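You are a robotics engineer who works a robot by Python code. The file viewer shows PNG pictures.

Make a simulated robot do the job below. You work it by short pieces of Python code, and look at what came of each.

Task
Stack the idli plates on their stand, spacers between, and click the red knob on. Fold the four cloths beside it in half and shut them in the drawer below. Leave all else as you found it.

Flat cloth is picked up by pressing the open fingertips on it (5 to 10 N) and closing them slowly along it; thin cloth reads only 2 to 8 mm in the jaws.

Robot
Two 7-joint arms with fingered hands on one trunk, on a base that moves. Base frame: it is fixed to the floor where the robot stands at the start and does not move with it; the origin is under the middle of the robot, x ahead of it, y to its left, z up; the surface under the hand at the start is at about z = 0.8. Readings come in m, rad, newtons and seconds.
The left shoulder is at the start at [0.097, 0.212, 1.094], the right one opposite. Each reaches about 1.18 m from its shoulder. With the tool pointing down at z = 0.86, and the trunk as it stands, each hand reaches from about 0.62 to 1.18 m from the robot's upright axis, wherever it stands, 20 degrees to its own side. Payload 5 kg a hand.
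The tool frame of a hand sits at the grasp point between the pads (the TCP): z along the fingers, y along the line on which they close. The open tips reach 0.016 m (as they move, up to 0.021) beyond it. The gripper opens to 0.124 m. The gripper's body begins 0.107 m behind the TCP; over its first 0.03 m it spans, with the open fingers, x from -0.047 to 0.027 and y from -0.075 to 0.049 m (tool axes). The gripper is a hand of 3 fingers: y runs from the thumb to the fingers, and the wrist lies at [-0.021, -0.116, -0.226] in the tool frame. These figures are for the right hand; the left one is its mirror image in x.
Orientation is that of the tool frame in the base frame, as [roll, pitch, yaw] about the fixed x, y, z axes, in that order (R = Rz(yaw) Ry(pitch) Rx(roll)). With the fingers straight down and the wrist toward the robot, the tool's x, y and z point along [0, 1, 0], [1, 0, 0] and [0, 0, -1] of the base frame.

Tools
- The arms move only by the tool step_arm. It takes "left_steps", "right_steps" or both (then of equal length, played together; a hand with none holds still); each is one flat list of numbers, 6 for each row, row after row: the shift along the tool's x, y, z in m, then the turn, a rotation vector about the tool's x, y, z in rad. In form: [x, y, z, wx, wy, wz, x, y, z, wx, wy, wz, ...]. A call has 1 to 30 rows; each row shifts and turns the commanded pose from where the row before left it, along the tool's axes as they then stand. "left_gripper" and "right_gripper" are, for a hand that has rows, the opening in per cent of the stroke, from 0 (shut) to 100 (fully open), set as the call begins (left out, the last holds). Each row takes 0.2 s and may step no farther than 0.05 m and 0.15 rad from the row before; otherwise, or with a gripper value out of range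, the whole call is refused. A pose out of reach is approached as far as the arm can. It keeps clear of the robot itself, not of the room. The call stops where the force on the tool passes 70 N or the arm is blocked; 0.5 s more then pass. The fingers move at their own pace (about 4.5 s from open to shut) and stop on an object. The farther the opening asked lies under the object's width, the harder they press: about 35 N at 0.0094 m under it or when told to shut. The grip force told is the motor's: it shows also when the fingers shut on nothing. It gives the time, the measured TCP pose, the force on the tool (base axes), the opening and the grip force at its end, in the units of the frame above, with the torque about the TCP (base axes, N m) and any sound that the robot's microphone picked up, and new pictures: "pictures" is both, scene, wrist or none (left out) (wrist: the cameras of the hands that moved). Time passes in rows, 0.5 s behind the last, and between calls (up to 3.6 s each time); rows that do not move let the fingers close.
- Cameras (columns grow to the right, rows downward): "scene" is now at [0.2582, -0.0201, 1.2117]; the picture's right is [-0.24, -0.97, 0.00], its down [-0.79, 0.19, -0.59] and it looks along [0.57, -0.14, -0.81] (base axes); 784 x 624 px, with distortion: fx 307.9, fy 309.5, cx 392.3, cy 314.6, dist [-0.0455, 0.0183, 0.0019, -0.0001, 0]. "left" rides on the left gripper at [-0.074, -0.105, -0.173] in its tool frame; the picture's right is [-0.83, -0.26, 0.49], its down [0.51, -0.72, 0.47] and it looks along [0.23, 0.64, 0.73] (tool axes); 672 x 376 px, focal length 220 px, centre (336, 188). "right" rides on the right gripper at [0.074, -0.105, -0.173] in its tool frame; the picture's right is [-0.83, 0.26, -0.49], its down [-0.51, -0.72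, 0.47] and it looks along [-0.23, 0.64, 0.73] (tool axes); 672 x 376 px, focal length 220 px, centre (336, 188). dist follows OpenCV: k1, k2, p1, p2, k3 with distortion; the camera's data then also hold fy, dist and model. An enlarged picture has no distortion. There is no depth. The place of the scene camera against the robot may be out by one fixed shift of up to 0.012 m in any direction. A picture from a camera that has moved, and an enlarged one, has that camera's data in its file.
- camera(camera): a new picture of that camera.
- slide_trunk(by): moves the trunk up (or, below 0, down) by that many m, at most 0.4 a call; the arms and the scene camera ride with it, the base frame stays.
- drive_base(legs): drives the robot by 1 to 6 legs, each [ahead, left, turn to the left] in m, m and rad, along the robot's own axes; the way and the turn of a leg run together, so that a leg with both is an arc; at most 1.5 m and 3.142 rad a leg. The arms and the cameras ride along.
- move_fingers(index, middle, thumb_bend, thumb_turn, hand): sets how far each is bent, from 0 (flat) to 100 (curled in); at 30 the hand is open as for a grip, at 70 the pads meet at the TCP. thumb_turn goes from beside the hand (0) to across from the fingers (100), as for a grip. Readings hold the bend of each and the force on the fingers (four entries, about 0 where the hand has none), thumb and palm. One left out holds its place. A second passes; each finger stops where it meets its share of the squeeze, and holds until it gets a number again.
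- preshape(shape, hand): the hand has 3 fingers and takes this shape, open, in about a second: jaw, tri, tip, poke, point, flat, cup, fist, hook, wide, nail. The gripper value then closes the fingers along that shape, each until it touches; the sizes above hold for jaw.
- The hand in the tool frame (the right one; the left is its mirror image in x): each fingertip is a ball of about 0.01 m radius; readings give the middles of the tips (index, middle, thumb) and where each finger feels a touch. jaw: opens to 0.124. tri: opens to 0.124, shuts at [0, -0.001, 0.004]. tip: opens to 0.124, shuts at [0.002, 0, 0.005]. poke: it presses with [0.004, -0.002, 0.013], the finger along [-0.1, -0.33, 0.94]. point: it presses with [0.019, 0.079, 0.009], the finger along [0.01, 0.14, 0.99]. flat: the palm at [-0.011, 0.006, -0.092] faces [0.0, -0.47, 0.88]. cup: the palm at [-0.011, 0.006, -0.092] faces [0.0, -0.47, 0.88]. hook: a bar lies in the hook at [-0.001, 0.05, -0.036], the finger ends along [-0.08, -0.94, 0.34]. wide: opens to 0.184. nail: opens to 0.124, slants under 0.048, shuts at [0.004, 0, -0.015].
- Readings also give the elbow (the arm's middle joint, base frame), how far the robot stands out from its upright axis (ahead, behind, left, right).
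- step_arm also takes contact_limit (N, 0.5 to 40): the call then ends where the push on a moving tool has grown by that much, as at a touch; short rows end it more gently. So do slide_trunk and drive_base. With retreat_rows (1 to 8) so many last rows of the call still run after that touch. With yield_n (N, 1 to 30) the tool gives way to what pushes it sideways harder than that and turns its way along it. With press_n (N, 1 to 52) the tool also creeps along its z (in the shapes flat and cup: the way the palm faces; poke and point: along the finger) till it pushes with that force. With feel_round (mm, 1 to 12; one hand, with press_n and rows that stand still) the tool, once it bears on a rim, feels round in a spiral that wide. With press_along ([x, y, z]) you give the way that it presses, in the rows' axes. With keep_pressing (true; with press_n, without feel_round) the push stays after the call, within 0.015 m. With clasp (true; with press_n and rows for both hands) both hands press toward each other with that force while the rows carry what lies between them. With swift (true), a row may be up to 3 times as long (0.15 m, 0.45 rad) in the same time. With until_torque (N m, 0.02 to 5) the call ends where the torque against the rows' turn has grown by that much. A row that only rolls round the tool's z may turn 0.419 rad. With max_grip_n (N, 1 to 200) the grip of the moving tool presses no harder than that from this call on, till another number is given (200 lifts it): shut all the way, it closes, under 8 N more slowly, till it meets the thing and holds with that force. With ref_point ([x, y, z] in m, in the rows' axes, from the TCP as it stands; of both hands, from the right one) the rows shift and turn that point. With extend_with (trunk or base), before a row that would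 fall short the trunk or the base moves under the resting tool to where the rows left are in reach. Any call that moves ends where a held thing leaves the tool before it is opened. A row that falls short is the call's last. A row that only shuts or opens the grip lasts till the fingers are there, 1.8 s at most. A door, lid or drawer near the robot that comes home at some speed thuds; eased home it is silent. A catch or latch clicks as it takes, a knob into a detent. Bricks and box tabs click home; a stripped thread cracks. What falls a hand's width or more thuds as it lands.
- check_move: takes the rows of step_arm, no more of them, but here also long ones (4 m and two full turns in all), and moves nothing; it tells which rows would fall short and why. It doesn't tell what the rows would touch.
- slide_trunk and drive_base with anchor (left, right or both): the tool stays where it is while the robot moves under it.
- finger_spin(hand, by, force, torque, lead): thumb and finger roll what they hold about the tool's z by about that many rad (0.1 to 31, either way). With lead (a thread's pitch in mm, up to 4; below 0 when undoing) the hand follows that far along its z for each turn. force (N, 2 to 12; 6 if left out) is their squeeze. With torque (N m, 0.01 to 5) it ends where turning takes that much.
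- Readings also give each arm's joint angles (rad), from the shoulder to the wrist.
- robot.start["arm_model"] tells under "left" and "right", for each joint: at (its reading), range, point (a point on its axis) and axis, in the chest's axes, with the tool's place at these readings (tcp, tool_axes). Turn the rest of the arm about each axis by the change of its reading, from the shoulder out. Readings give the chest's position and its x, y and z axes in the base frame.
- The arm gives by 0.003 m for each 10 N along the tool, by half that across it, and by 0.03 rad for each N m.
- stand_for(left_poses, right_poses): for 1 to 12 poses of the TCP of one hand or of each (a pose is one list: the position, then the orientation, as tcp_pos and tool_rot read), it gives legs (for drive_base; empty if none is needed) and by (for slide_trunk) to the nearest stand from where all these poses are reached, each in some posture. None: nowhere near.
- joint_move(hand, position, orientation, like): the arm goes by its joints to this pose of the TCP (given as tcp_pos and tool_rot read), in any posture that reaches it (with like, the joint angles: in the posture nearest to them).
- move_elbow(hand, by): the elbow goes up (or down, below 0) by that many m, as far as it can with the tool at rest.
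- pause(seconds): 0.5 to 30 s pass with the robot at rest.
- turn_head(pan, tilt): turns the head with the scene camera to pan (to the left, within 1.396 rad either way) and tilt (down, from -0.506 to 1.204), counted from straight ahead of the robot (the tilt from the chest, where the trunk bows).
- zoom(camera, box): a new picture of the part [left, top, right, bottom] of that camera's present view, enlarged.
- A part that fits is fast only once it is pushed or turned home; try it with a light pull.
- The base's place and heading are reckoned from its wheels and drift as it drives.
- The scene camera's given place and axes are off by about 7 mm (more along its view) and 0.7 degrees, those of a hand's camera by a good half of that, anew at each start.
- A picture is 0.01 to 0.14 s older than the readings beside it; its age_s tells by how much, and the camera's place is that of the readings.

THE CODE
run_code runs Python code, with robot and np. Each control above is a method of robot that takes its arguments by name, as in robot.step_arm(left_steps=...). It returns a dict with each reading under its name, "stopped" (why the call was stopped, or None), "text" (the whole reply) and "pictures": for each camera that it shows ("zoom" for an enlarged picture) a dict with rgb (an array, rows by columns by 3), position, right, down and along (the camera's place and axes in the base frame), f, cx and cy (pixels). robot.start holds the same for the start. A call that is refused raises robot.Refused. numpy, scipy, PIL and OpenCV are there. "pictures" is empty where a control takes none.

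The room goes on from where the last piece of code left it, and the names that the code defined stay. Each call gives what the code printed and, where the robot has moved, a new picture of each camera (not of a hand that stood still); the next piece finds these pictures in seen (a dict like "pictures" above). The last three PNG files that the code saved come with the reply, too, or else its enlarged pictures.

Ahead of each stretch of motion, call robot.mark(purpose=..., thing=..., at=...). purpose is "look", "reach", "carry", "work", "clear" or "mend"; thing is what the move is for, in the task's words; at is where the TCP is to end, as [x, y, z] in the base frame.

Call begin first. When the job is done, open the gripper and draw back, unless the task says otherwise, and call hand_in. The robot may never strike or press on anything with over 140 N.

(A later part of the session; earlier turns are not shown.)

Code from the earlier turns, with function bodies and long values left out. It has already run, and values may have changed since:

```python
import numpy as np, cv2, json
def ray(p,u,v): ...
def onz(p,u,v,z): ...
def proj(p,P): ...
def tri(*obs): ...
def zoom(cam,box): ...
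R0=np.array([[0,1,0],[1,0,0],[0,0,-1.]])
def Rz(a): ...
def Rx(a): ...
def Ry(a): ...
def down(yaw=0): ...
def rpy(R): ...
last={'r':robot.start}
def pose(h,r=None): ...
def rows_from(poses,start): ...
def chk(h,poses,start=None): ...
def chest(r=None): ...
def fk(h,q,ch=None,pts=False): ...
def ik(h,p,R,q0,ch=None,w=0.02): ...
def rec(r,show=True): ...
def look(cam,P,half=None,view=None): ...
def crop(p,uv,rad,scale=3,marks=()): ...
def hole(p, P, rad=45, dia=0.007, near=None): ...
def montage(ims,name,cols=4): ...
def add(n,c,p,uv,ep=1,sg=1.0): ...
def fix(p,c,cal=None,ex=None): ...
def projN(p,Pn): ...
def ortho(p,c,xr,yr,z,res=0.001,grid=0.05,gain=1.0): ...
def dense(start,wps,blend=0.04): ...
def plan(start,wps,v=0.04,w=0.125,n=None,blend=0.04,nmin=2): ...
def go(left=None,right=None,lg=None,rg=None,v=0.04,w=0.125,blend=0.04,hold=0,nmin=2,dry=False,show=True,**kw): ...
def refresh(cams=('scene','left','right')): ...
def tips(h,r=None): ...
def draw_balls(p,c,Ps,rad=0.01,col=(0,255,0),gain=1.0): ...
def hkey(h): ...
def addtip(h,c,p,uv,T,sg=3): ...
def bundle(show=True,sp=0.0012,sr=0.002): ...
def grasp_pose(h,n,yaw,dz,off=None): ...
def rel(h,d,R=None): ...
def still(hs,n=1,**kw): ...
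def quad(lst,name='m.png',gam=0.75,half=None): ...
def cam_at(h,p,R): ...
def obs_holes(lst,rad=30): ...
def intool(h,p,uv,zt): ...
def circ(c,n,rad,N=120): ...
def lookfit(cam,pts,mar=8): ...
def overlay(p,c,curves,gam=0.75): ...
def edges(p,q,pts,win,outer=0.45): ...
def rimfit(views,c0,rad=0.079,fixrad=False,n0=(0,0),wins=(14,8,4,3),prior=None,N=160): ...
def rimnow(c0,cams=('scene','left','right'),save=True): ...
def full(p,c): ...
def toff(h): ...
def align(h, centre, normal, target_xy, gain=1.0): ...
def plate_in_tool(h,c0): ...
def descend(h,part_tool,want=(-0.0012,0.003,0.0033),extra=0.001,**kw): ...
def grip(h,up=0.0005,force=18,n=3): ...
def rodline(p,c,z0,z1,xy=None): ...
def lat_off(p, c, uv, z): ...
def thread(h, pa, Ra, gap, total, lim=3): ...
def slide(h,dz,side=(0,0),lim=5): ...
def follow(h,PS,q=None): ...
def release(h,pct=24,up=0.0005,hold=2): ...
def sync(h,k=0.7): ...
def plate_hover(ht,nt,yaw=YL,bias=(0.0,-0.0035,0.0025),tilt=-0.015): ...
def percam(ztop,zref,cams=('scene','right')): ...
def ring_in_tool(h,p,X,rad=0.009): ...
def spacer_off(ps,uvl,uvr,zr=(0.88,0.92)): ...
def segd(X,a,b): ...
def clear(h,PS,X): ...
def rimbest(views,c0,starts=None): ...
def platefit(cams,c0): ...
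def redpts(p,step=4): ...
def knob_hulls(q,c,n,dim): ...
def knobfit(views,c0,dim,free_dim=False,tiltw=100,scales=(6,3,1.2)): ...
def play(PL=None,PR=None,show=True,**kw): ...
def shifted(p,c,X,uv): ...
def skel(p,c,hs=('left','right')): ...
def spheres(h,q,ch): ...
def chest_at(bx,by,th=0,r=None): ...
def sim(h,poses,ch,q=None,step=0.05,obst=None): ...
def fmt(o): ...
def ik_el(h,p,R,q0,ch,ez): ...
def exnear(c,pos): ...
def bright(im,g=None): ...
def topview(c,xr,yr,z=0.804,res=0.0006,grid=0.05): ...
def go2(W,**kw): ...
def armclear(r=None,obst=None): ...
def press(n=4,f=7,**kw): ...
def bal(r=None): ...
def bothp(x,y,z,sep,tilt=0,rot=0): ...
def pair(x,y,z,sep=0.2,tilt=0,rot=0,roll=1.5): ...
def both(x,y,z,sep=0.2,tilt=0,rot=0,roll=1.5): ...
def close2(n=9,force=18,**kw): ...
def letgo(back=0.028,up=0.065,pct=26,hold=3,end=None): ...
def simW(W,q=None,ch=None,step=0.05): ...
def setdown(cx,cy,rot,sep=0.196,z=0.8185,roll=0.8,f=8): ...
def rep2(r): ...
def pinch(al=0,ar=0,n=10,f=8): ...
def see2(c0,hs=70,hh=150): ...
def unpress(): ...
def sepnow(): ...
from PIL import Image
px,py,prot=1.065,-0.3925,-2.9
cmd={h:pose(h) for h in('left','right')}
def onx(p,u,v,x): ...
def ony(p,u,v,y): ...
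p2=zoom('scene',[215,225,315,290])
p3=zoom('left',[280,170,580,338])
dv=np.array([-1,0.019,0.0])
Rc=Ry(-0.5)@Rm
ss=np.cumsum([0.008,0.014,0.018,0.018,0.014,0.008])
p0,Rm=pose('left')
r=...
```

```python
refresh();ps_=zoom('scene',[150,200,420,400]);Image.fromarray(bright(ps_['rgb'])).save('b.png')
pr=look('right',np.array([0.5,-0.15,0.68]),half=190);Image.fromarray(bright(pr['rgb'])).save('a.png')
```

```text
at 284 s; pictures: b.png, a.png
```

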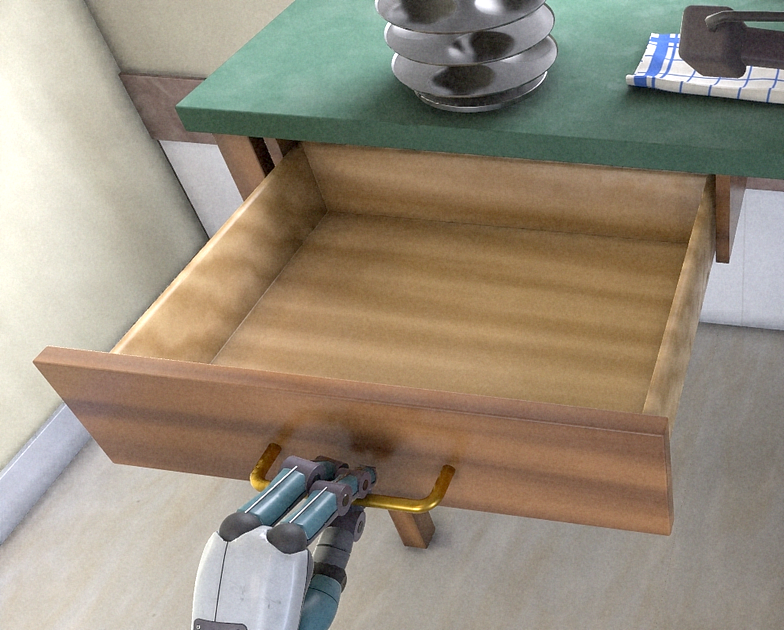

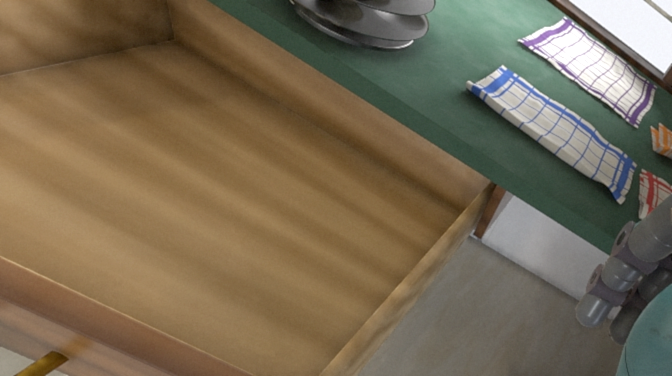

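```python
print('rear left floor',tri((ps_,327,211),(pr,173,39)))
print('handle root',tri((ps_,447,470),(pr,60,358)))
for z in(0.655,0.66,0.665): print(z,onz(ps_,327,211,z),onz(ps_,687,244,z),onz(ps_,211,362,z),onz(pr,173,39,z),onz(pr,0,76,z))
print('right wall top',[onz(ps_,643,411,0.757),onz(ps_,705,178,0.757),onz(pr,320,374,0.757),onz(pr,489,184,0.757)])
print('left wall top',[onz(ps_,122,353,0.757),onz(ps_,300,146,0.757)])
print('front inner top',onz(ps_,48,347,0.77),onz(ps_,668,418,0.77),onz(pr,0,256,0.77),onz(pr,235,376,0.77))
print('table edge',onz(ps_,176,106,0.8),onz(ps_,780,147,0.8))
```

```text
rear left floor (array([0.6818, 0.0568, 0.6544]), [0.003, 0.003])
handle root (array([ 0.3237, -0.2143,  0.7007]), [0.0017, 0.0017])
0.655 [0.6766 0.053  0.655 ] [ 0.6694 -0.3428  0.655 ] [0.4463 0.0602 0.655 ] [0.6851 0.06   0.655 ] [0.5215 0.0623 0.655 ]
0.66 [0.6703 0.0485 0.66  ] [ 0.6632 -0.3438  0.66  ] [0.4421 0.0557 0.66  ] [0.6799 0.0543 0.66  ] [0.5183 0.0565 0.66  ]
0.665 [0.664  0.0441 0.665 ] [ 0.6569 -0.3448  0.665 ] [0.4378 0.0512 0.665 ] [0.6747 0.0485 0.665 ] [0.515  0.0507 0.665 ]
right wall top [array([ 0.3525, -0.3581,  0.757 ]), array([ 0.6415, -0.3653,  0.757 ]), array([ 0.3582, -0.3597,  0.757 ]), array([ 0.6364, -0.3695,  0.757 ])]
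left wall top [array([0.3595, 0.0394, 0.757 ]), array([0.6455, 0.0334, 0.757 ])]
front inner top [0.3473 0.0832 0.77  ] [ 0.3376 -0.3787  0.77  ] [ 0.3426 -0.189   0.77  ] [ 0.3329 -0.3245  0.77  ]
table edge [0.6329 0.135  0.8   ] [ 0.6345 -0.433   0.8   ]
at 284 s; pictures: none, as the robot has not moved
```

```python
ch=chest()
for Wx in ([((0.25,-0.135,0.705),Ry(-74)@R0),((0.245,-0.10,0.77),Ry(-40)@R0),((0.30,-0.12,0.85),Ry(-8)@R0),((0.39,-0.29,0.925),R0)],
           [((0.25,-0.135,0.705),Ry(-74)@R0),((0.26,-0.13,0.78),Ry(-35)@R0),((0.33,-0.18,0.85),Ry(-8)@R0),((0.42,-0.29,0.925),R0)]):
    o=sim('left',Wx,ch,step=0.02);print(fmt(o),o[-1]['q'])
    RW=rows_from([(np.array(p),R) for p,R in Wx],pose('left'))
    print(robot.check_move(left_steps=RW)['text'][:400])
ql=o[-1]['q'];qr=last['r']['right_joint angles']
ch2=chest_at(-0.03,-0.464)
Wp=[both(0.85,-0.395,0.93,0.196,4,-1),both(1.02,py,0.89,0.196,2,prot,0.8),both(px,py,0.845,0.196,0,prot,0.8),both(px,py,0.816,0.196,0,prot,0.8),both(px,py,0.87,0.192,6,prot,1.2),both(1.0,-0.395,0.97,0.192,10),both(0.70,-0.395,0.97,0.192,10)]
q=simW(Wp,{'left':ql,'right':qr},ch2)
ch3=chest_at(-0.12,-0.464)
Wd=[both(0.56,-0.36,0.95,0.192,10),both(0.55,-0.2,0.93,0.192,12),both(0.565,-0.16,0.88,0.192,20),both(0.595,-0.16,0.805,0.192,28),both(0.545,-0.16,0.755,0.192,27),both(0.51,-0.16,0.728,0.192,22),both(0.47,-0.16,0.694,0.192,15),both(0.442,-0.16,0.734,0.192,6),both(0.48,-0.2,0.82,0.192,0),both(0.55,-0.39,0.88,0.192,0)]
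q=simW(Wd,q,ch3)
```

```text
c0.40 e0.000 m0.38(j4) el[-0.12  0.19  0.95] | c0.37 e0.000 m0.02(j4) el[-0.22  0.23  1.09] | c0.28 e0.002 m0.11(j4) el[-0.15  0.22  1.08] | c0.24 e0.000 m0.34(j4) el[0.09 0.12 1.04] [ 1.9714  0.9426 -1.1699  2.1769  0.99   -1.5607  1.1263]
left hand would fall short: row 3 (row 3: joint 4 at its end (1 is at the shoulder); short by 0.087 m and 0.489 rad; another posture of the arm reaches the last pose; with extend_with the robot looks for a place from which the rows are in reach)
left fingertips at the last pose, as now bent (base frame): [[0.387, -0.298, 0.919], [0.382, -0.277, 0.92], [0.375, -0.291, 0.921]]
c0.40 e0.000 m0.38(j4) el[-0.12  0.19  0.95] | c0.35 e0.005 m0.00(j4) el[-0.19  0.23  1.08] | c0.26 e0.007 m0.13(j4) el[-0.07  0.2   1.05] | c0.21 e0.000 m0.41(j4) el[0.1  0.11 1.06] [ 2.0407  0.9255 -1.2536  2.0994  1.0032 -1.5007  1.1091]
left hand would fall short: row 2, 3, 4 (row 2: joint 4 at its end (1 is at the shoulder); short by 0.008 m and 0.07 rad; another posture of the arm reaches the last pose; with extend_with the robot looks for a place from which the rows are in reach)
left fingertips at the last pose, as now bent (base frame): [[0.417, -0.298, 0.919], [0.412, -0.277, 0.92], [0.405, -0.291, 0.921]]
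left c0.09 e0.000 m0.69(j6) el[0.43 0.06 1.05] | c0.05 e0.000 m0.85(j2) el[ 0.51 -0.07  1.05] | c0.03 e0.000 m0.66(j4) el[ 0.53 -0.14  1.05] | c0.02 e0.000 m0.64(j4) el[ 0.53 -0.14  1.03] | c0.03 e0.000 m0.77(j2) el[ 0.52 -0.1   1.04] | c0.06 e0.000 m0.85(j6) el[ 0.49 -0.03  1.07] | c0.09 e0.000 m0.33(j4) el[0.36 0.12 1.06]
right c0.26 e0.000 m0.68(j6) el[ 0.49 -0.9   1.11] | c0.25 e0.000 m0.70(j2) el[ 0.54 -0.78  1.09] | c0.28 e0.000 m0.55(j2) el[ 0.55 -0.71  1.07] | c0.28 e0.000 m0.54(j2) el[ 0.54 -0.7   1.06] | c0.28 e0.000 m0.62(j2) el[ 0.54 -0.74  1.08] | c0.28 e0.000 m0.68(j5) el[ 0.52 -0.82  1.12] | c0.28 e0.000 m0.39(j4) el[ 0.46 -0.95  1.13]
left c0.12 e0.000 m0.19(j4) el[0.22 0.16 1.06] | c0.07 e0.000 m0.24(j4) el[0.06 0.22 1.08] | c0.05 e0.000 m0.26(j4) el[0.02 0.23 1.08] | c0.03 e0.000 m0.33(j4) el[0.04 0.22 1.06] | c0.08 e0.000 m0.27(j4) el[0.02 0.23 1.07] | c0.12 e0.000 m0.24(j4) el[0.01 0.23 1.07] | c0.16 e0.000 m0.22(j4) el[-0.    0.23  1.08] | c0.16 e0.000 m0.16(j4) el[-0.02  0.23  1.1 ] | c0.10 e0.000 m0.18(j4) el[0.04 0.22 1.08] | c0.08 e0.000 m0.25(j4) el[0.25 0.13 1.02]
right c0.27 e0.000 m0.29(j4) el[ 0.38 -0.93  1.12] | c0.14 e0.000 m0.28(j6) el[ 0.45 -0.77  1.12] | c0.09 e0.000 m0.28(j5) el[ 0.45 -0.72  1.09] | c0.08 e0.000 m0.03(j5) el[ 0.45 -0.71  1.05] | c0.12 e0.000 m0.00(j5) el[ 0.45 -0.7   1.03] | c0.15 e0.000 m0.05(j5) el[ 0.45 -0.69  1.01] | c0.19 e0.000 m0.11(j5) el[ 0.44 -0.69  0.98] | c0.19 e0.000 m0.25(j6) el[ 0.45 -0.7   1.  ] | c0.16 e0.000 m0.29(j6) el[ 0.45 -0.76  1.05] | c0.19 e0.000 m0.32(j4) el[ 0.37 -0.95  1.09]
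at 284 s; pictures: scene
```

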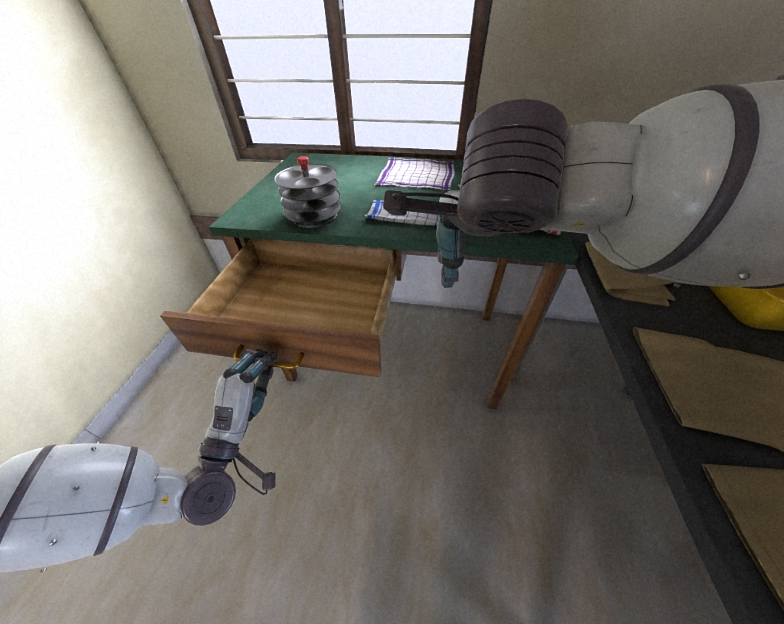

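```python
p0,Rm=pose('left')
eL,eR=both(0.46,-0.395,0.93,0.196,4,0)
Wx=[((0.248,-0.135,0.708),Ry(-76)@R0),((0.255,-0.13,0.80),Ry(-70)@R0),((0.33,-0.13,0.84),Ry(-55)@R0),((0.42,-0.2,0.885),Ry(-25)@R0),eL]
o=sim('left',Wx,chest(),step=0.02);print(fmt(o))
# the arm is held 5 mm ahead of its aim by the pull; the aim is about here:
cmd['left']=(p0-[0.004,0,0],Rm)
PL=[cmd['left']]*5+plan(cmd['left'],Wx,0.035,0.125,None,0.03) if False else None
n=plan(cmd['left'],Wx,0.035,0.125,None,0.03);print(n)
PL=[cmd['left']]*5+plan(cmd['left'],Wx,0.035,0.125,n,0.03)
PR=[cmd['right']]*(len(PL)-8)+plan(cmd['right'],[eR],n=8)
t=robot.check_move(left_steps=rows_from(PL,cmd['left']),right_steps=rows_from(PR,cmd['right']))['text'];print(len(PL),t[:500])
```

```text
c0.40 e0.000 m0.39(j4) el[-0.12  0.19  0.95] | c0.39 e0.000 m0.15(j4) el[-0.16  0.22  1.02] | c0.30 e0.000 m0.09(j4) el[-0.16  0.22  1.05] | c0.19 e0.000 m0.21(j4) el[-0.03  0.19  1.05] | c0.19 e0.000 m0.47(j4) el[0.1  0.11 1.08]
16
21 every row is in reach
left fingertips at the last pose, as now bent (base frame): [[0.46, -0.302, 0.923], [0.455, -0.281, 0.923], [0.448, -0.295, 0.924]]
right fingertips at the last pose, as now bent (base frame): [[0.487, -0.487, 0.927], [0.488, -0.512, 0.927], [0.435, -0.496, 0.925]]
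at 284 s; pictures: scene
```

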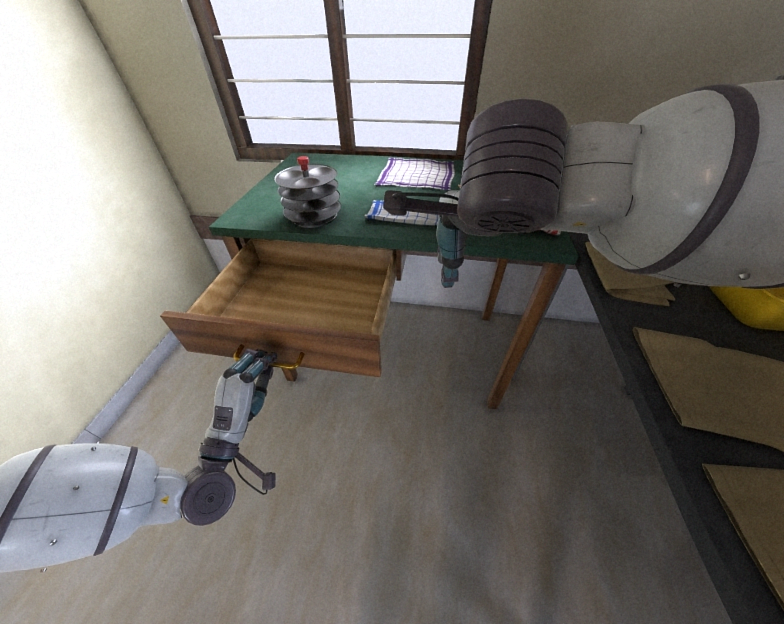

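```python
robot.mark(purpose='clear',thing='drawer handle',at=list(eL[0]))
r=play(PL,PR,left_gripper=45,right_gripper=45)
print(armclear())
```

```text
t 290.5 stopped: None
left [0.4562, -0.2946, 0.9265] [3.079, 0.028, 1.566] F [0.0, -0.1, 0.0] M [0.03, 0.0, 0.03] w 0.0557 g 0.0 ff [0.1, 0.1, 0.1, 0.0, 0.0, 0.1]
right [0.4621, -0.4961, 0.9298] [3.073, -0.028, 1.567] F [-0.2, 0.1, 0.3] M [-0.03, -0.01, -0.01] w 0.0538 g 0.1 ff [0.0, 0.0, 0.1, 0.0, 0.1, 0.0]
{"left joints allow a turn about the tool's z of": [3.84, -2.269], "right joints allow a turn about the tool's z of": [5.236, -0.873], 'robot x, y, heading': [-0.3077, -0.466, 0.013], 'chest position': [-0.2296, -0.4647, 1.1067]}
  left err [-0.0018 -0.0006 -0.0025] [-0.0019  0.0072 -0.0032] q [2.105, 0.916, -1.351, 2.039, 0.967, -1.381, 1.126] elbow [0.0998, 0.1082, 1.0739]
  right err [ 0.0011 -0.0001 -0.0012] [ 0.0019  0.0012 -0.0056] q [2.227, 0.667, -1.497, 1.979, -2.199, 1.449, -1.787] elbow [0.1879, -0.9412, 1.111]
{'left': np.float64(0.192), 'right': np.float64(0.338)}
at 290 s; pictures: scene, right, left
```

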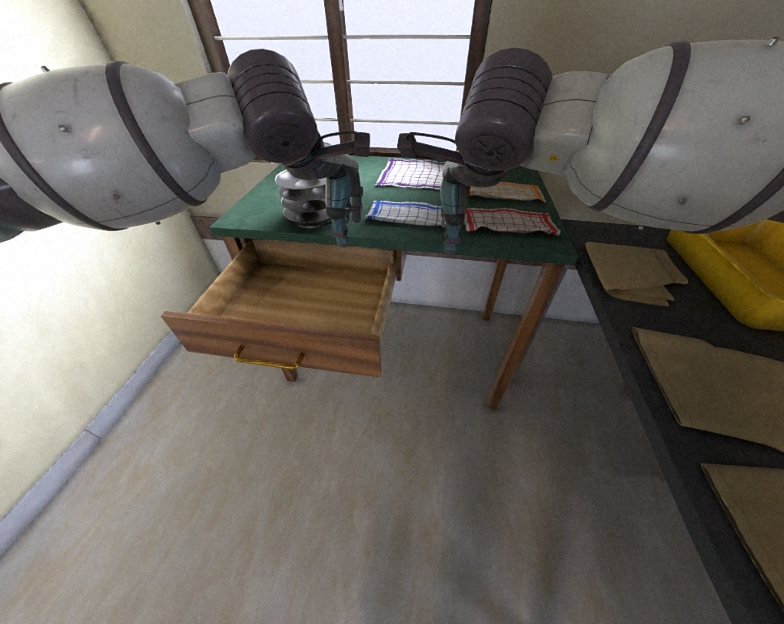

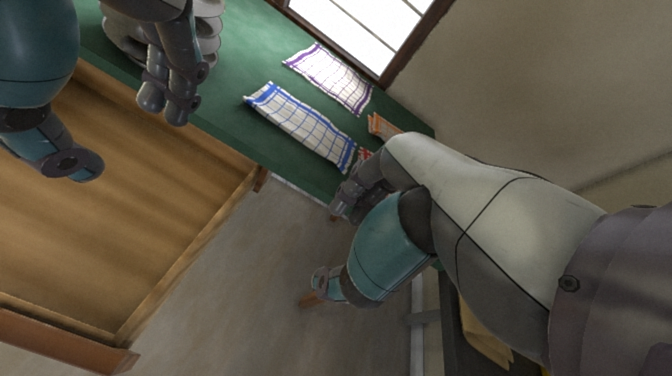

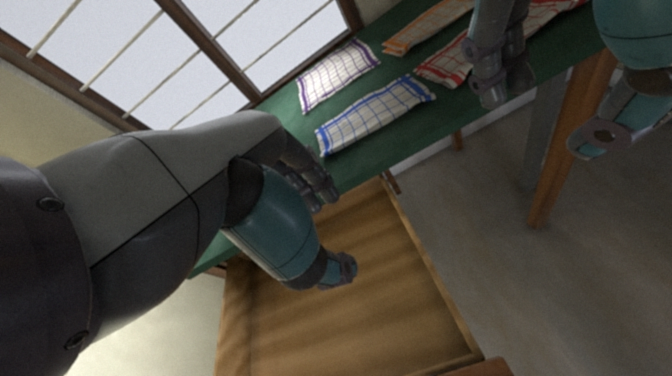

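```python
sync('left')
for bx in(-0.03,-0.015):
  ch2=chest_at(bx,-0.466)
  for ez in(1.074,1.15,1.2):
    ql,_=ik_el('left',*pose('left'),last['r']['left_joint angles'],chest(),ez)
    o=sim('left',[w[0] for w in Wp],ch2,ql);print(bx,ez,np.round(ql,2),fmt(o))
```

```text
-0.03 1.074 [ 2.1   0.92 -1.35  2.04  0.97 -1.38  1.13] c0.09 e0.000 m0.74(j6) el[0.43 0.06 1.07] | c0.05 e0.000 m0.85(j1) el[ 0.5  -0.07  1.07] | c0.04 e0.000 m0.64(j4) el[ 0.53 -0.14  1.05] | c0.02 e0.000 m0.63(j4) el[ 0.53 -0.14  1.04] | c0.04 e0.000 m0.78(j2) el[ 0.52 -0.1   1.05] | c0.06 e0.000 m0.81(j1) el[ 0.48 -0.02  1.09] | c0.10 e0.000 m0.33(j4) el[0.36 0.12 1.08]
-0.03 1.15 [ 2.38  0.92 -1.69  2.04  1.04 -1.23  1.23] c0.09 e0.000 m0.61(j1) el[0.42 0.06 1.15] | c0.08 e0.000 m0.72(j1) el[ 0.5  -0.06  1.12] | c0.06 e0.000 m0.64(j4) el[ 0.53 -0.14  1.08] | c0.04 e0.000 m0.63(j4) el[ 0.53 -0.14  1.07] | c0.06 e0.000 m0.77(j1) el[ 0.52 -0.1   1.09] | c0.09 e0.000 m0.64(j1) el[ 0.48 -0.02  1.15] | c0.11 e0.000 m0.33(j4) el[0.35 0.13 1.15]
-0.03 1.2 [ 2.56  0.9  -1.91  2.04  1.08 -1.12  1.29] c0.09 e0.000 m0.46(j1) el[0.42 0.05 1.2 ] | c0.10 e0.000 m0.64(j1) el[ 0.5  -0.07  1.15] | c0.07 e0.000 m0.64(j4) el[ 0.53 -0.14  1.1 ] | c0.05 e0.000 m0.63(j4) el[ 0.53 -0.14  1.09] | c0.07 e0.000 m0.70(j1) el[ 0.52 -0.1   1.12] | c0.11 e0.000 m0.54(j1) el[ 0.48 -0.03  1.18] | c0.11 e0.000 m0.33(j4) el[0.34 0.12 1.2 ]
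-0.015 1.074 [ 2.1   0.92 -1.35  2.04  0.97 -1.38  1.13] c0.09 e0.000 m0.72(j6) el[0.43 0.07 1.07] | c0.05 e0.000 m0.86(j1) el[ 0.51 -0.05  1.07] | c0.03 e0.000 m0.76(j2) el[ 0.54 -0.12  1.05] | c0.01 e0.000 m0.75(j4) el[ 0.53 -0.12  1.04] | c0.04 e0.000 m0.82(j2) el[ 0.52 -0.08  1.05] | c0.06 e0.000 m0.81(j1) el[ 0.49 -0.01  1.09] | c0.10 e0.000 m0.29(j4) el[0.37 0.13 1.08]
-0.015 1.15 [ 2.38  0.92 -1.69  2.04  1.04 -1.23  1.23] c0.09 e0.000 m0.61(j1) el[0.43 0.07 1.15] | c0.08 e0.000 m0.71(j1) el[ 0.51 -0.05  1.12] | c0.06 e0.000 m0.76(j4) el[ 0.54 -0.11  1.09] | c0.04 e0.000 m0.75(j4) el[ 0.54 -0.12  1.07] | c0.06 e0.000 m0.76(j1) el[ 0.53 -0.08  1.1 ] | c0.09 e0.000 m0.64(j1) el[ 0.49 -0.01  1.15] | c0.11 e0.000 m0.29(j4) el[0.36 0.13 1.15]
-0.015 1.2 [ 2.56  0.9  -1.91  2.04  1.08 -1.12  1.29] c0.09 e0.000 m0.45(j1) el[0.42 0.06 1.2 ] | c0.10 e0.000 m0.62(j1) el[ 0.51 -0.05  1.15] | c0.07 e0.000 m0.72(j1) el[ 0.54 -0.12  1.11] | c0.05 e0.000 m0.75(j4) el[ 0.54 -0.12  1.1 ] | c0.07 e0.000 m0.69(j1) el[ 0.53 -0.09  1.13] | c0.11 e0.000 m0.53(j1) el[ 0.48 -0.01  1.19] | c0.11 e0.000 m0.29(j4) el[0.35 0.13 1.2 ]
at 290 s; pictures: none, as the robot has not moved
```

```python
robot.mark(purpose='reach',thing='purple cloth',at=[1.065,-0.3925,0.816])
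r=rec(robot.move_elbow(hand='left',by=0.1));print(r['left_elbow'],r['left_joint angles'])
r=rec(robot.drive_base(legs=[[0.268,-0.003,-0.008]]))
cmd={h:pose(h) for h in('left','right')}
print(armclear())
refresh()
o=topview('scene',(0.88,1.25),(-0.58,-0.2),res=0.0005)
o2=topview('right',(0.88,1.25),(-0.58,-0.2),res=0.0005)
Image.fromarray(np.hstack([o,o2])).save('tv.png')
```

```text
t 292.1 stopped: None
left [0.4571, -0.2945, 0.9266] [3.077, 0.031, 1.565] F [0.2, 0.0, -0.3] M [-0.01, 0.03, 0.0] w 0.0557 g 0.1 ff [0.0, 0.0, 0.0, 0.0, 0.0, 0.0]
right [0.4624, -0.4962, 0.9302] [3.072, -0.028, 1.567] F [0.1, 0.2, 0.2] M [-0.03, 0.04, -0.01] w 0.0538 g 0.1 ff [0.0, 0.1, 0.1, 0.0, 0.0, 0.0]
{'robot x, y, heading': [-0.3077, -0.466, 0.013], 'chest position': [-0.2294, -0.4647, 1.1067]}
[0.0908, 0.1079, 1.1721] [2.464, 0.918, -1.791, 2.039, 1.056, -1.176, 1.255]
t 294.6 stopped: None
left [0.7236, -0.3014, 0.9273] [3.077, 0.031, 1.558] F [-0.3, 0.1, 0.2] M [-0.02, -0.03, -0.01] w 0.0557 g 0.1 ff [0.0, 0.0, 0.1, 0.1, 0.0, 0.1]
right [0.7271, -0.5032, 0.9305] [3.072, -0.028, 1.561] F [-0.2, 0.2, 0.1] M [-0.04, -0.01, -0.04] w 0.0538 g 0.0 ff [0.0, 0.1, 0.0, 0.1, 0.0, 0.1]
{'robot x, y, heading': [-0.0441, -0.466, -0.003], 'chest position': [0.0356, -0.4665, 1.1068]}
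{'left': np.float64(0.094), 'right': np.float64(0.28)}
at 295 s; pictures: scene, right, left, tv.png
```

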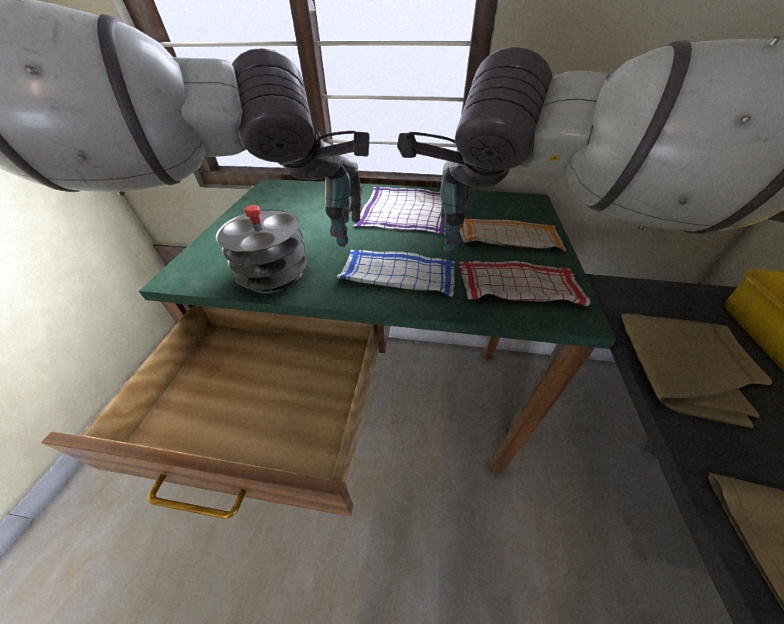

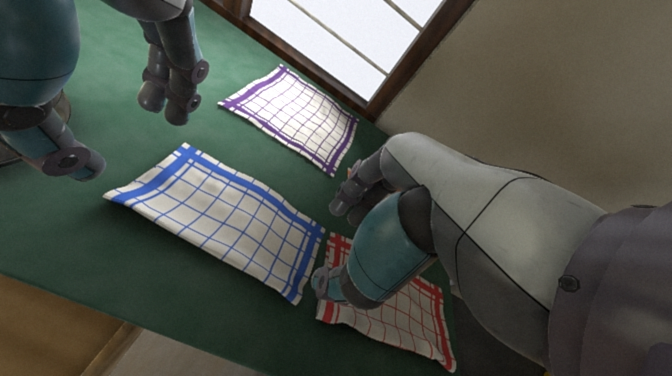

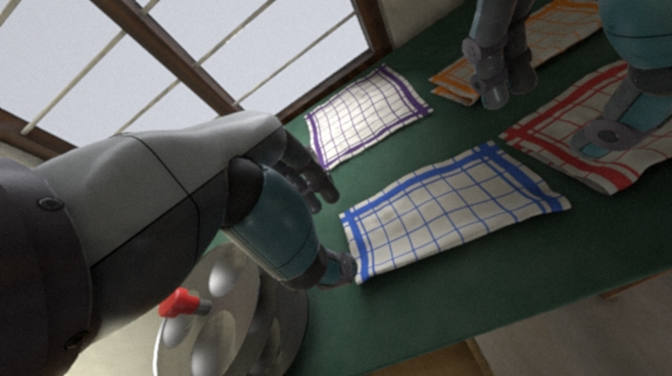

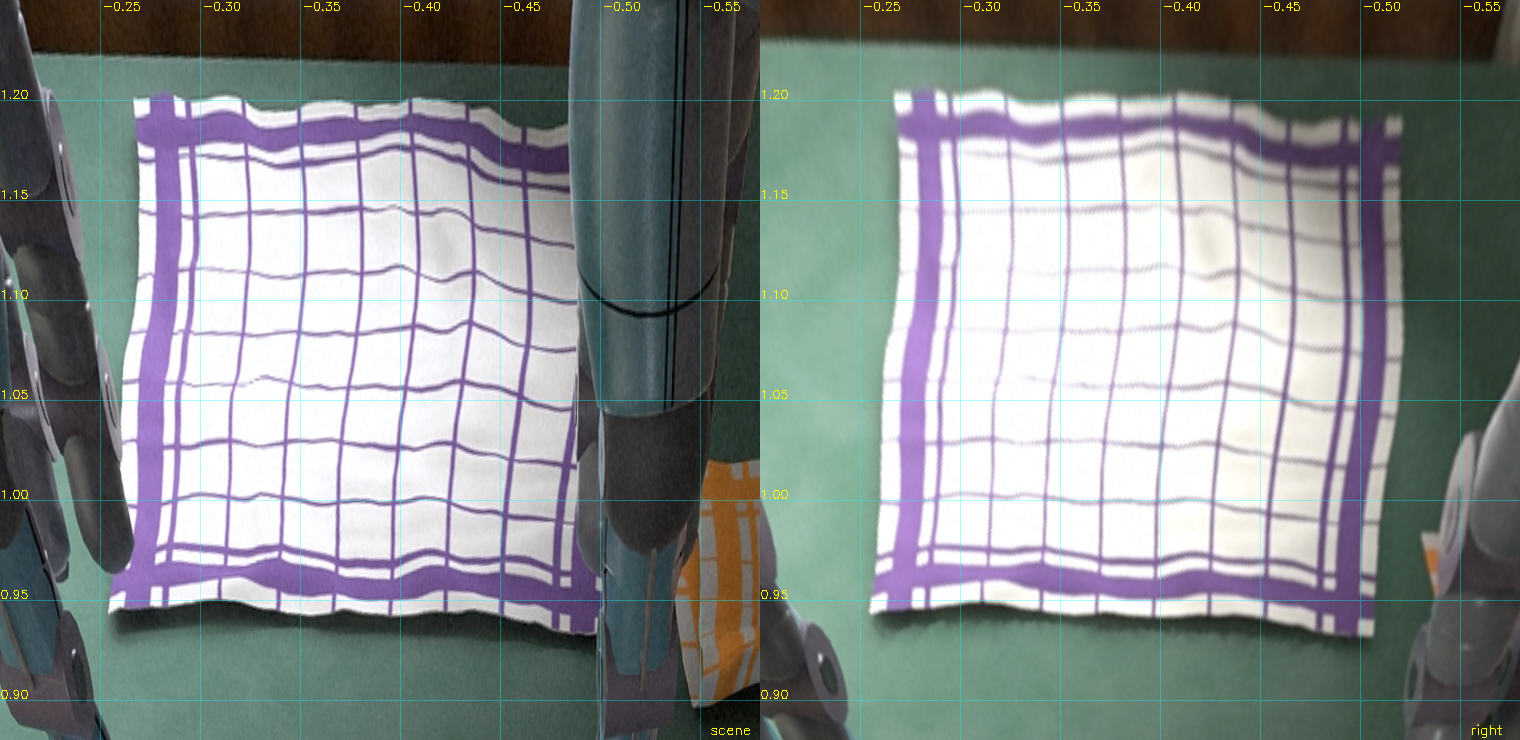

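```python
px,py,prot=1.071,-0.391,-3.0
Wp=[both(0.98,-0.392,0.91,0.196,2,-2,1),both(px-0.005,py,0.86,0.196,0,prot,0.8),both(px,py,0.843,0.196,0,prot,0.8)]
simW(Wp+[both(px,py,0.814,0.196,0,prot,0.8)])
go2(Wp+[both(px,py,0.812,0.196,0,prot,0.8)],dry=True)
```

```text
left c0.09 e0.000 m0.64(j1) el[ 0.48 -0.04  1.15] | c0.07 e0.000 m0.54(j4) el[ 0.52 -0.16  1.1 ] | c0.07 e0.000 m0.47(j4) el[ 0.52 -0.18  1.09] | c0.05 e0.000 m0.46(j4) el[ 0.53 -0.18  1.07]
right c0.25 e0.000 m0.73(j2) el[ 0.52 -0.8   1.1 ] | c0.29 e0.000 m0.45(j7) el[ 0.53 -0.67  1.08] | c0.29 e0.000 m0.40(j4) el[ 0.53 -0.65  1.07] | c0.28 e0.000 m0.38(j4) el[ 0.53 -0.65  1.06]
12 ['every row is in reach', 'left fingertips at the last pose, as now bent (base frame): [[1.111, -0.3, 0.805], [1.113, -0.276, 0.805], [1.036, -0.288, 0.807]]']
at 295 s; pictures: scene
```

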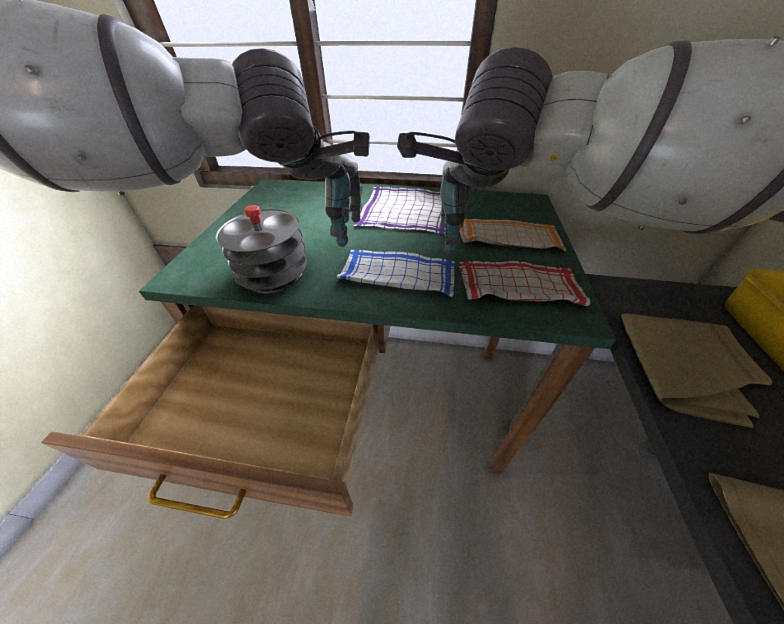

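```python
r=go2(Wp,v=0.035)
print(armclear())
refresh()
o=topview('left',(0.90,1.23),(-0.55,-0.23),res=0.0005)
o2=topview('right',(0.90,1.23),(-0.55,-0.23),res=0.0005)
Image.fromarray(np.hstack([o,o2])).save('tv.png')
```

```text
t 297.7 stopped: None
left [1.074, -0.29, 0.8419] [-3.142, 0.012, 1.522] F [-0.4, 0.1, 0.1] M [-0.02, -0.06, 0.0] w 0.0557 g 0.1 ff [0.0, 0.0, 0.0, 0.0, 0.2, 0.0]
right [1.0669, -0.493, 0.8449] [3.141, -0.014, 1.518] F [0.2, 0.0, 0.1] M [-0.01, 0.04, 0.0] w 0.054 g 0.0 ff [0.0, 0.0, 0.0, 0.0, 0.1, 0.1]
{"left joints allow a turn about the tool's z of": [0.175, -0.698], "right joints allow a turn about the tool's z of": [0.349, -0.175], 'robot x, y, heading': [-0.0441, -0.466, -0.003], 'chest position': [0.0354, -0.4665, 1.1092]}
  left rows 13 err [-0.0001  0.0001 -0.0001] [ 0.0019 -0.0005  0.0036] q [2.171, 0.239, -1.62, 0.511, 1.45, -0.897, 0.284] elbow [0.5249, -0.1759, 1.086]
  right rows 13 err [ 0.     -0.0011  0.0009] [ 0.     -0.0006 -0.0004] q [2.138, 0.026, -1.459, 0.438, -2.007, 0.993, -2.581] elbow [0.531, -0.655, 1.075]
{'left': np.float64(0.065), 'right': np.float64(0.288)}
at 298 s; pictures: scene, right, left, tv.png
```

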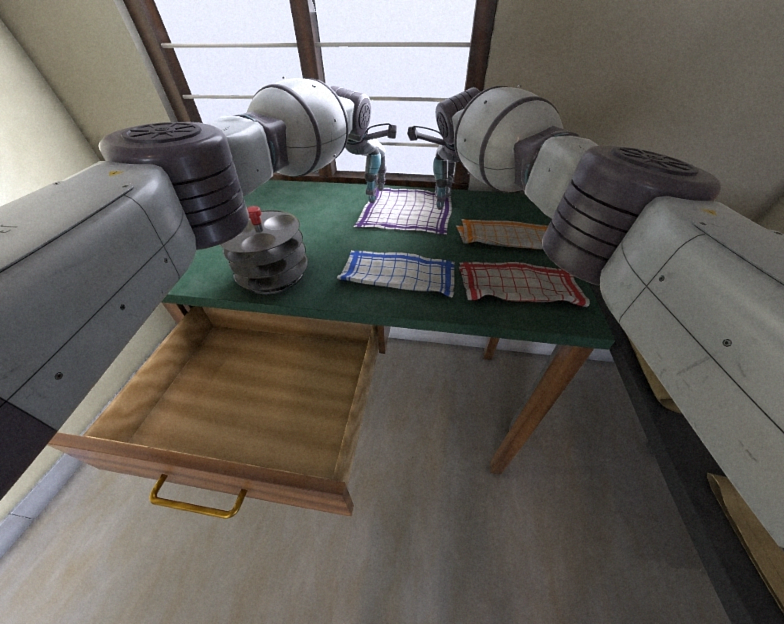

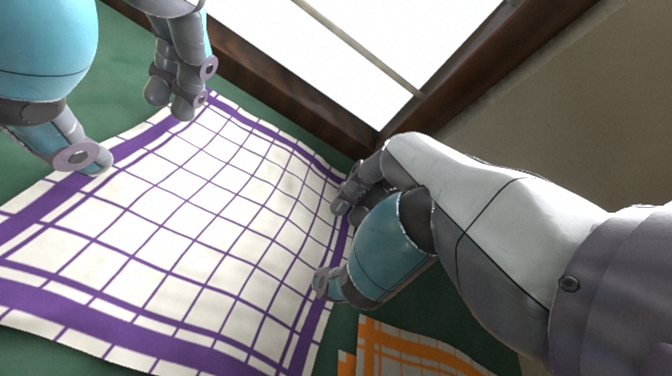

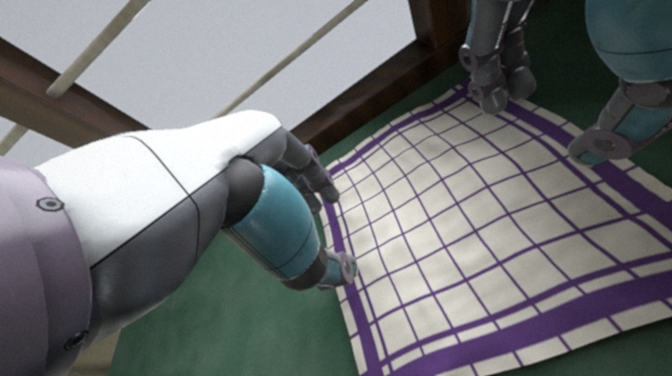

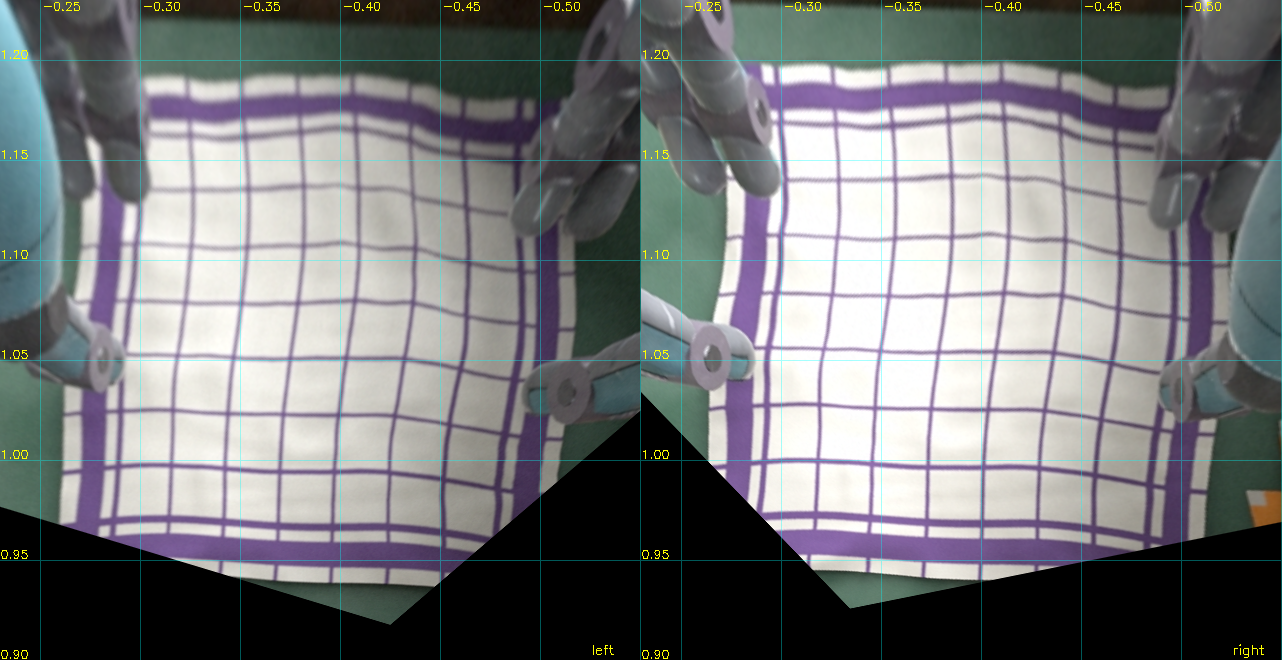

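```python
px,py,prot=1.0675,-0.3925,-2.7
r=setdown(px,py,prot)
print(armclear())
```

```text
left [1.0702, -0.2919, 0.8132] [3.138, 0.01, 1.522] F [0.1, 1.1, 7.2] cop -0.0061 w 0.056 g 0.1 ff [0.0, 0.1, 0.0, 0.0, 1.9, 0.0] tips [[-0.008, 0.0368, 0.0052], [0.0168, 0.0379, 0.0053], [0.0002, -0.0388, 0.0029]]
right [1.0645, -0.4942, 0.8188] [3.131, -0.014, 1.519] F [1.6, -0.5, 6.5] cop 0.015 w 0.056 g 0.0 ff [0.0, 0.0, 0.1, 0.1, 0.3, 0.0] tips [[0.0092, 0.0379, 0.005], [-0.015, 0.0384, 0.0051], [0.0002, -0.0393, 0.0038]]
{'left': np.float64(0.047), 'right': np.float64(0.278)}
at 300 s; pictures: scene, right, left
```

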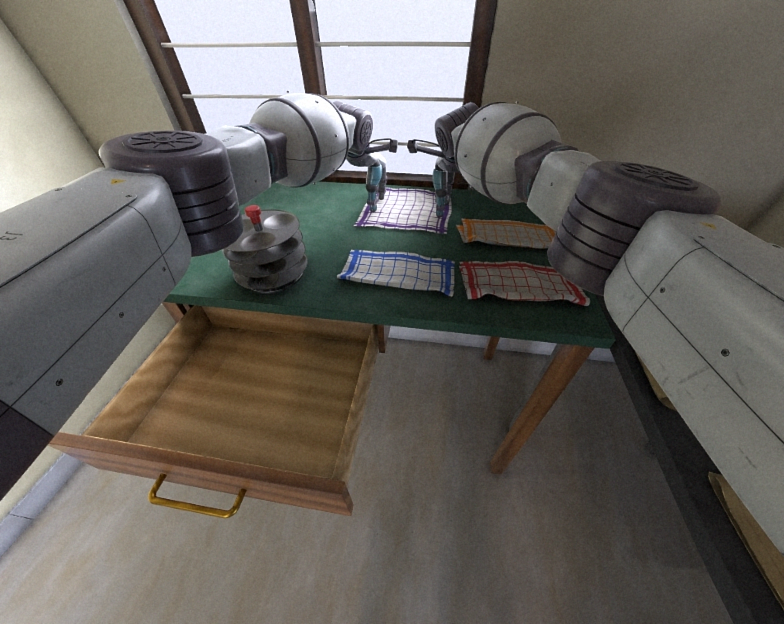

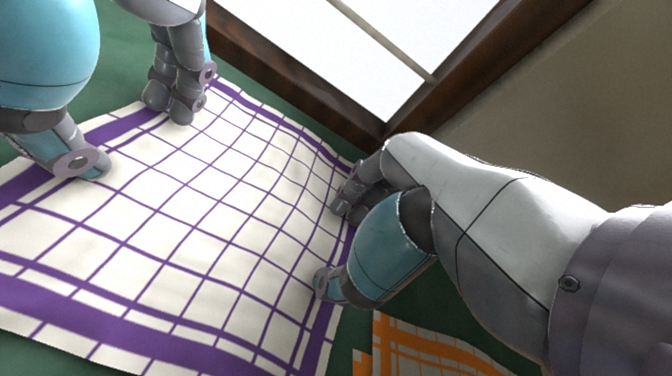

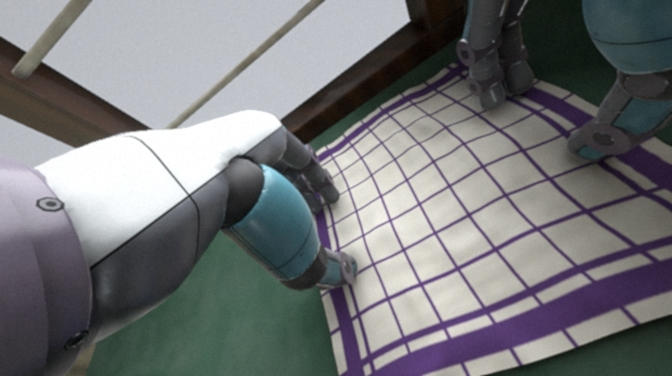

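```python
robot.mark(purpose='work',thing='purple cloth',at=[px,py,0.816])
r=pinch(0.0,-0.002)
ps=see2([px,py,0.81],50)
```

```text
left [1.0682, -0.293, 0.8137] [-3.136, 0.012, 1.52] F [-3.7, 0.6, 7.5] cop -0.0253 w 0.0361 g 4.8 ff [0.1, 0.1, 0.0, 0.0, 5.6, 0.1] tips [[-0.0082, 0.0259, 0.0057], [0.0161, 0.0366, 0.0046], [0.0, -0.0271, 0.0042]]
right [1.0639, -0.4934, 0.8193] [3.135, -0.018, 1.518] F [-1.0, -0.3, 7.9] cop -0.0085 w 0.0048 g 0.1 ff [0.0, 0.1, 0.0, 0.0, 4.7, 0.0] tips [[0.0088, 0.0119, 0.0058], [-0.0153, 0.0082, 0.0045], [-0.0002, -0.0156, 0.004]]
at 303 s; pictures: scene, right, left, m.png
```

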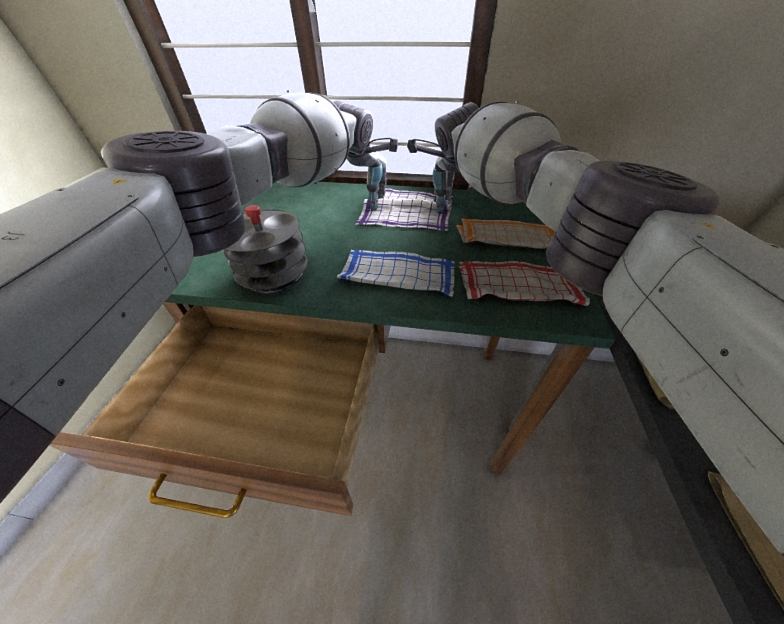

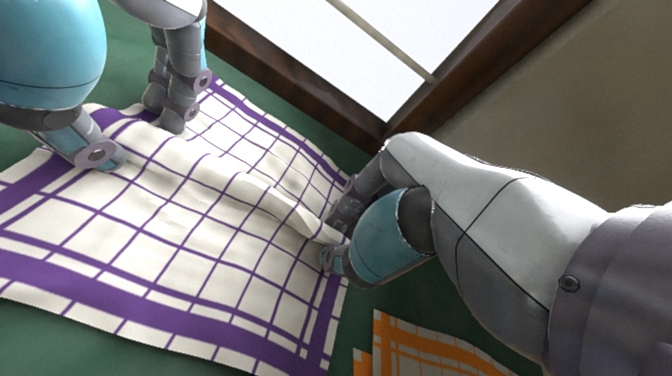

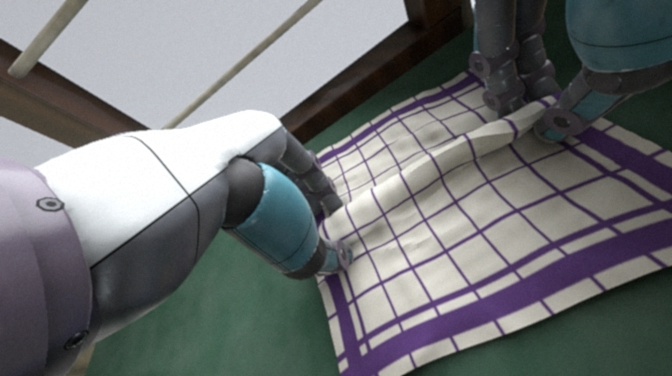

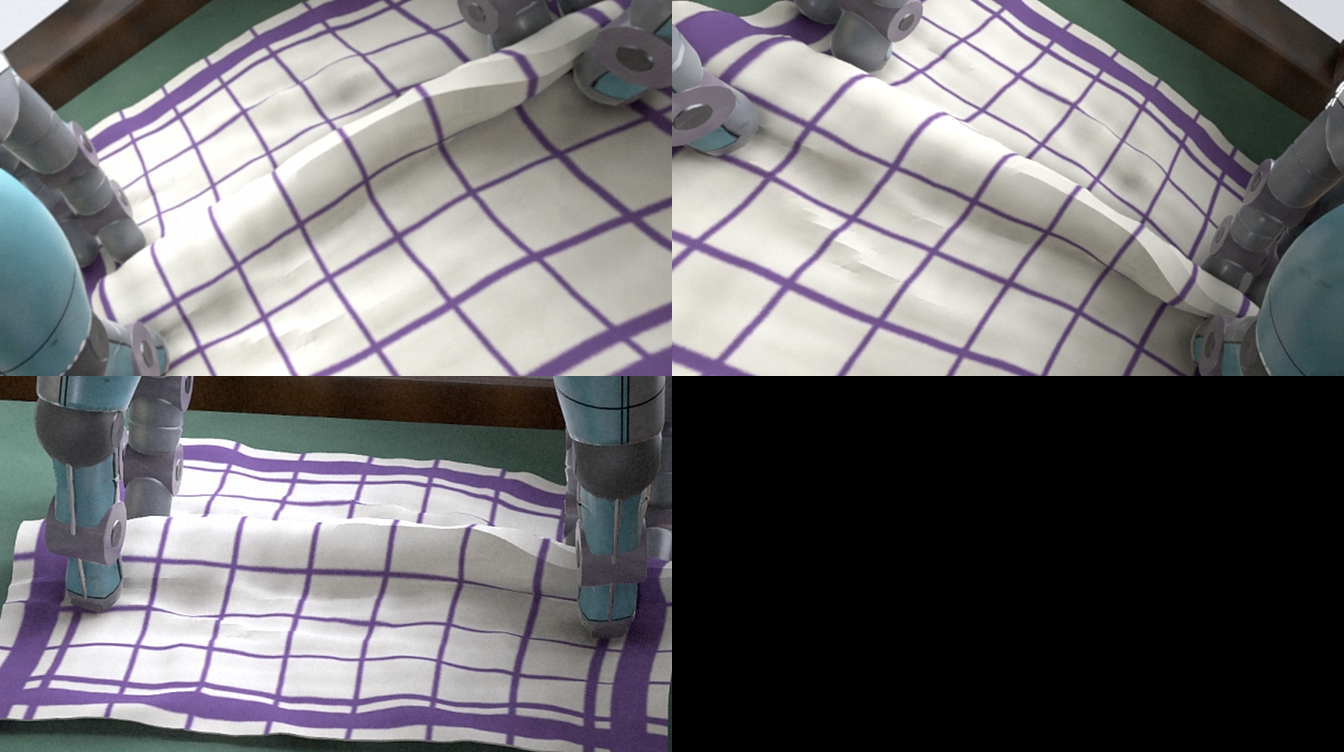

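```python
r=close2(9,18,press_n=4)
ps=see2([px,py,0.81],50)
```

```text
left [1.0705, -0.292, 0.8125] [0.1, 0.5, 5.3] w 0.0118 g 18.2 [[-0.0093, 0.0112, 0.0042], [0.0161, 0.0181, 0.0027], [-0.0019, -0.0059, 0.0008]]
right [1.0634, -0.4928, 0.8193] [-1.2, 1.6, 4.5] w 0.0 g 17.8 [[0.0086, 0.01, 0.005], [-0.0158, 0.0051, 0.0036], [-0.0014, -0.0083, 0.0045]]
at 305 s; pictures: scene, right, left, m.png
```

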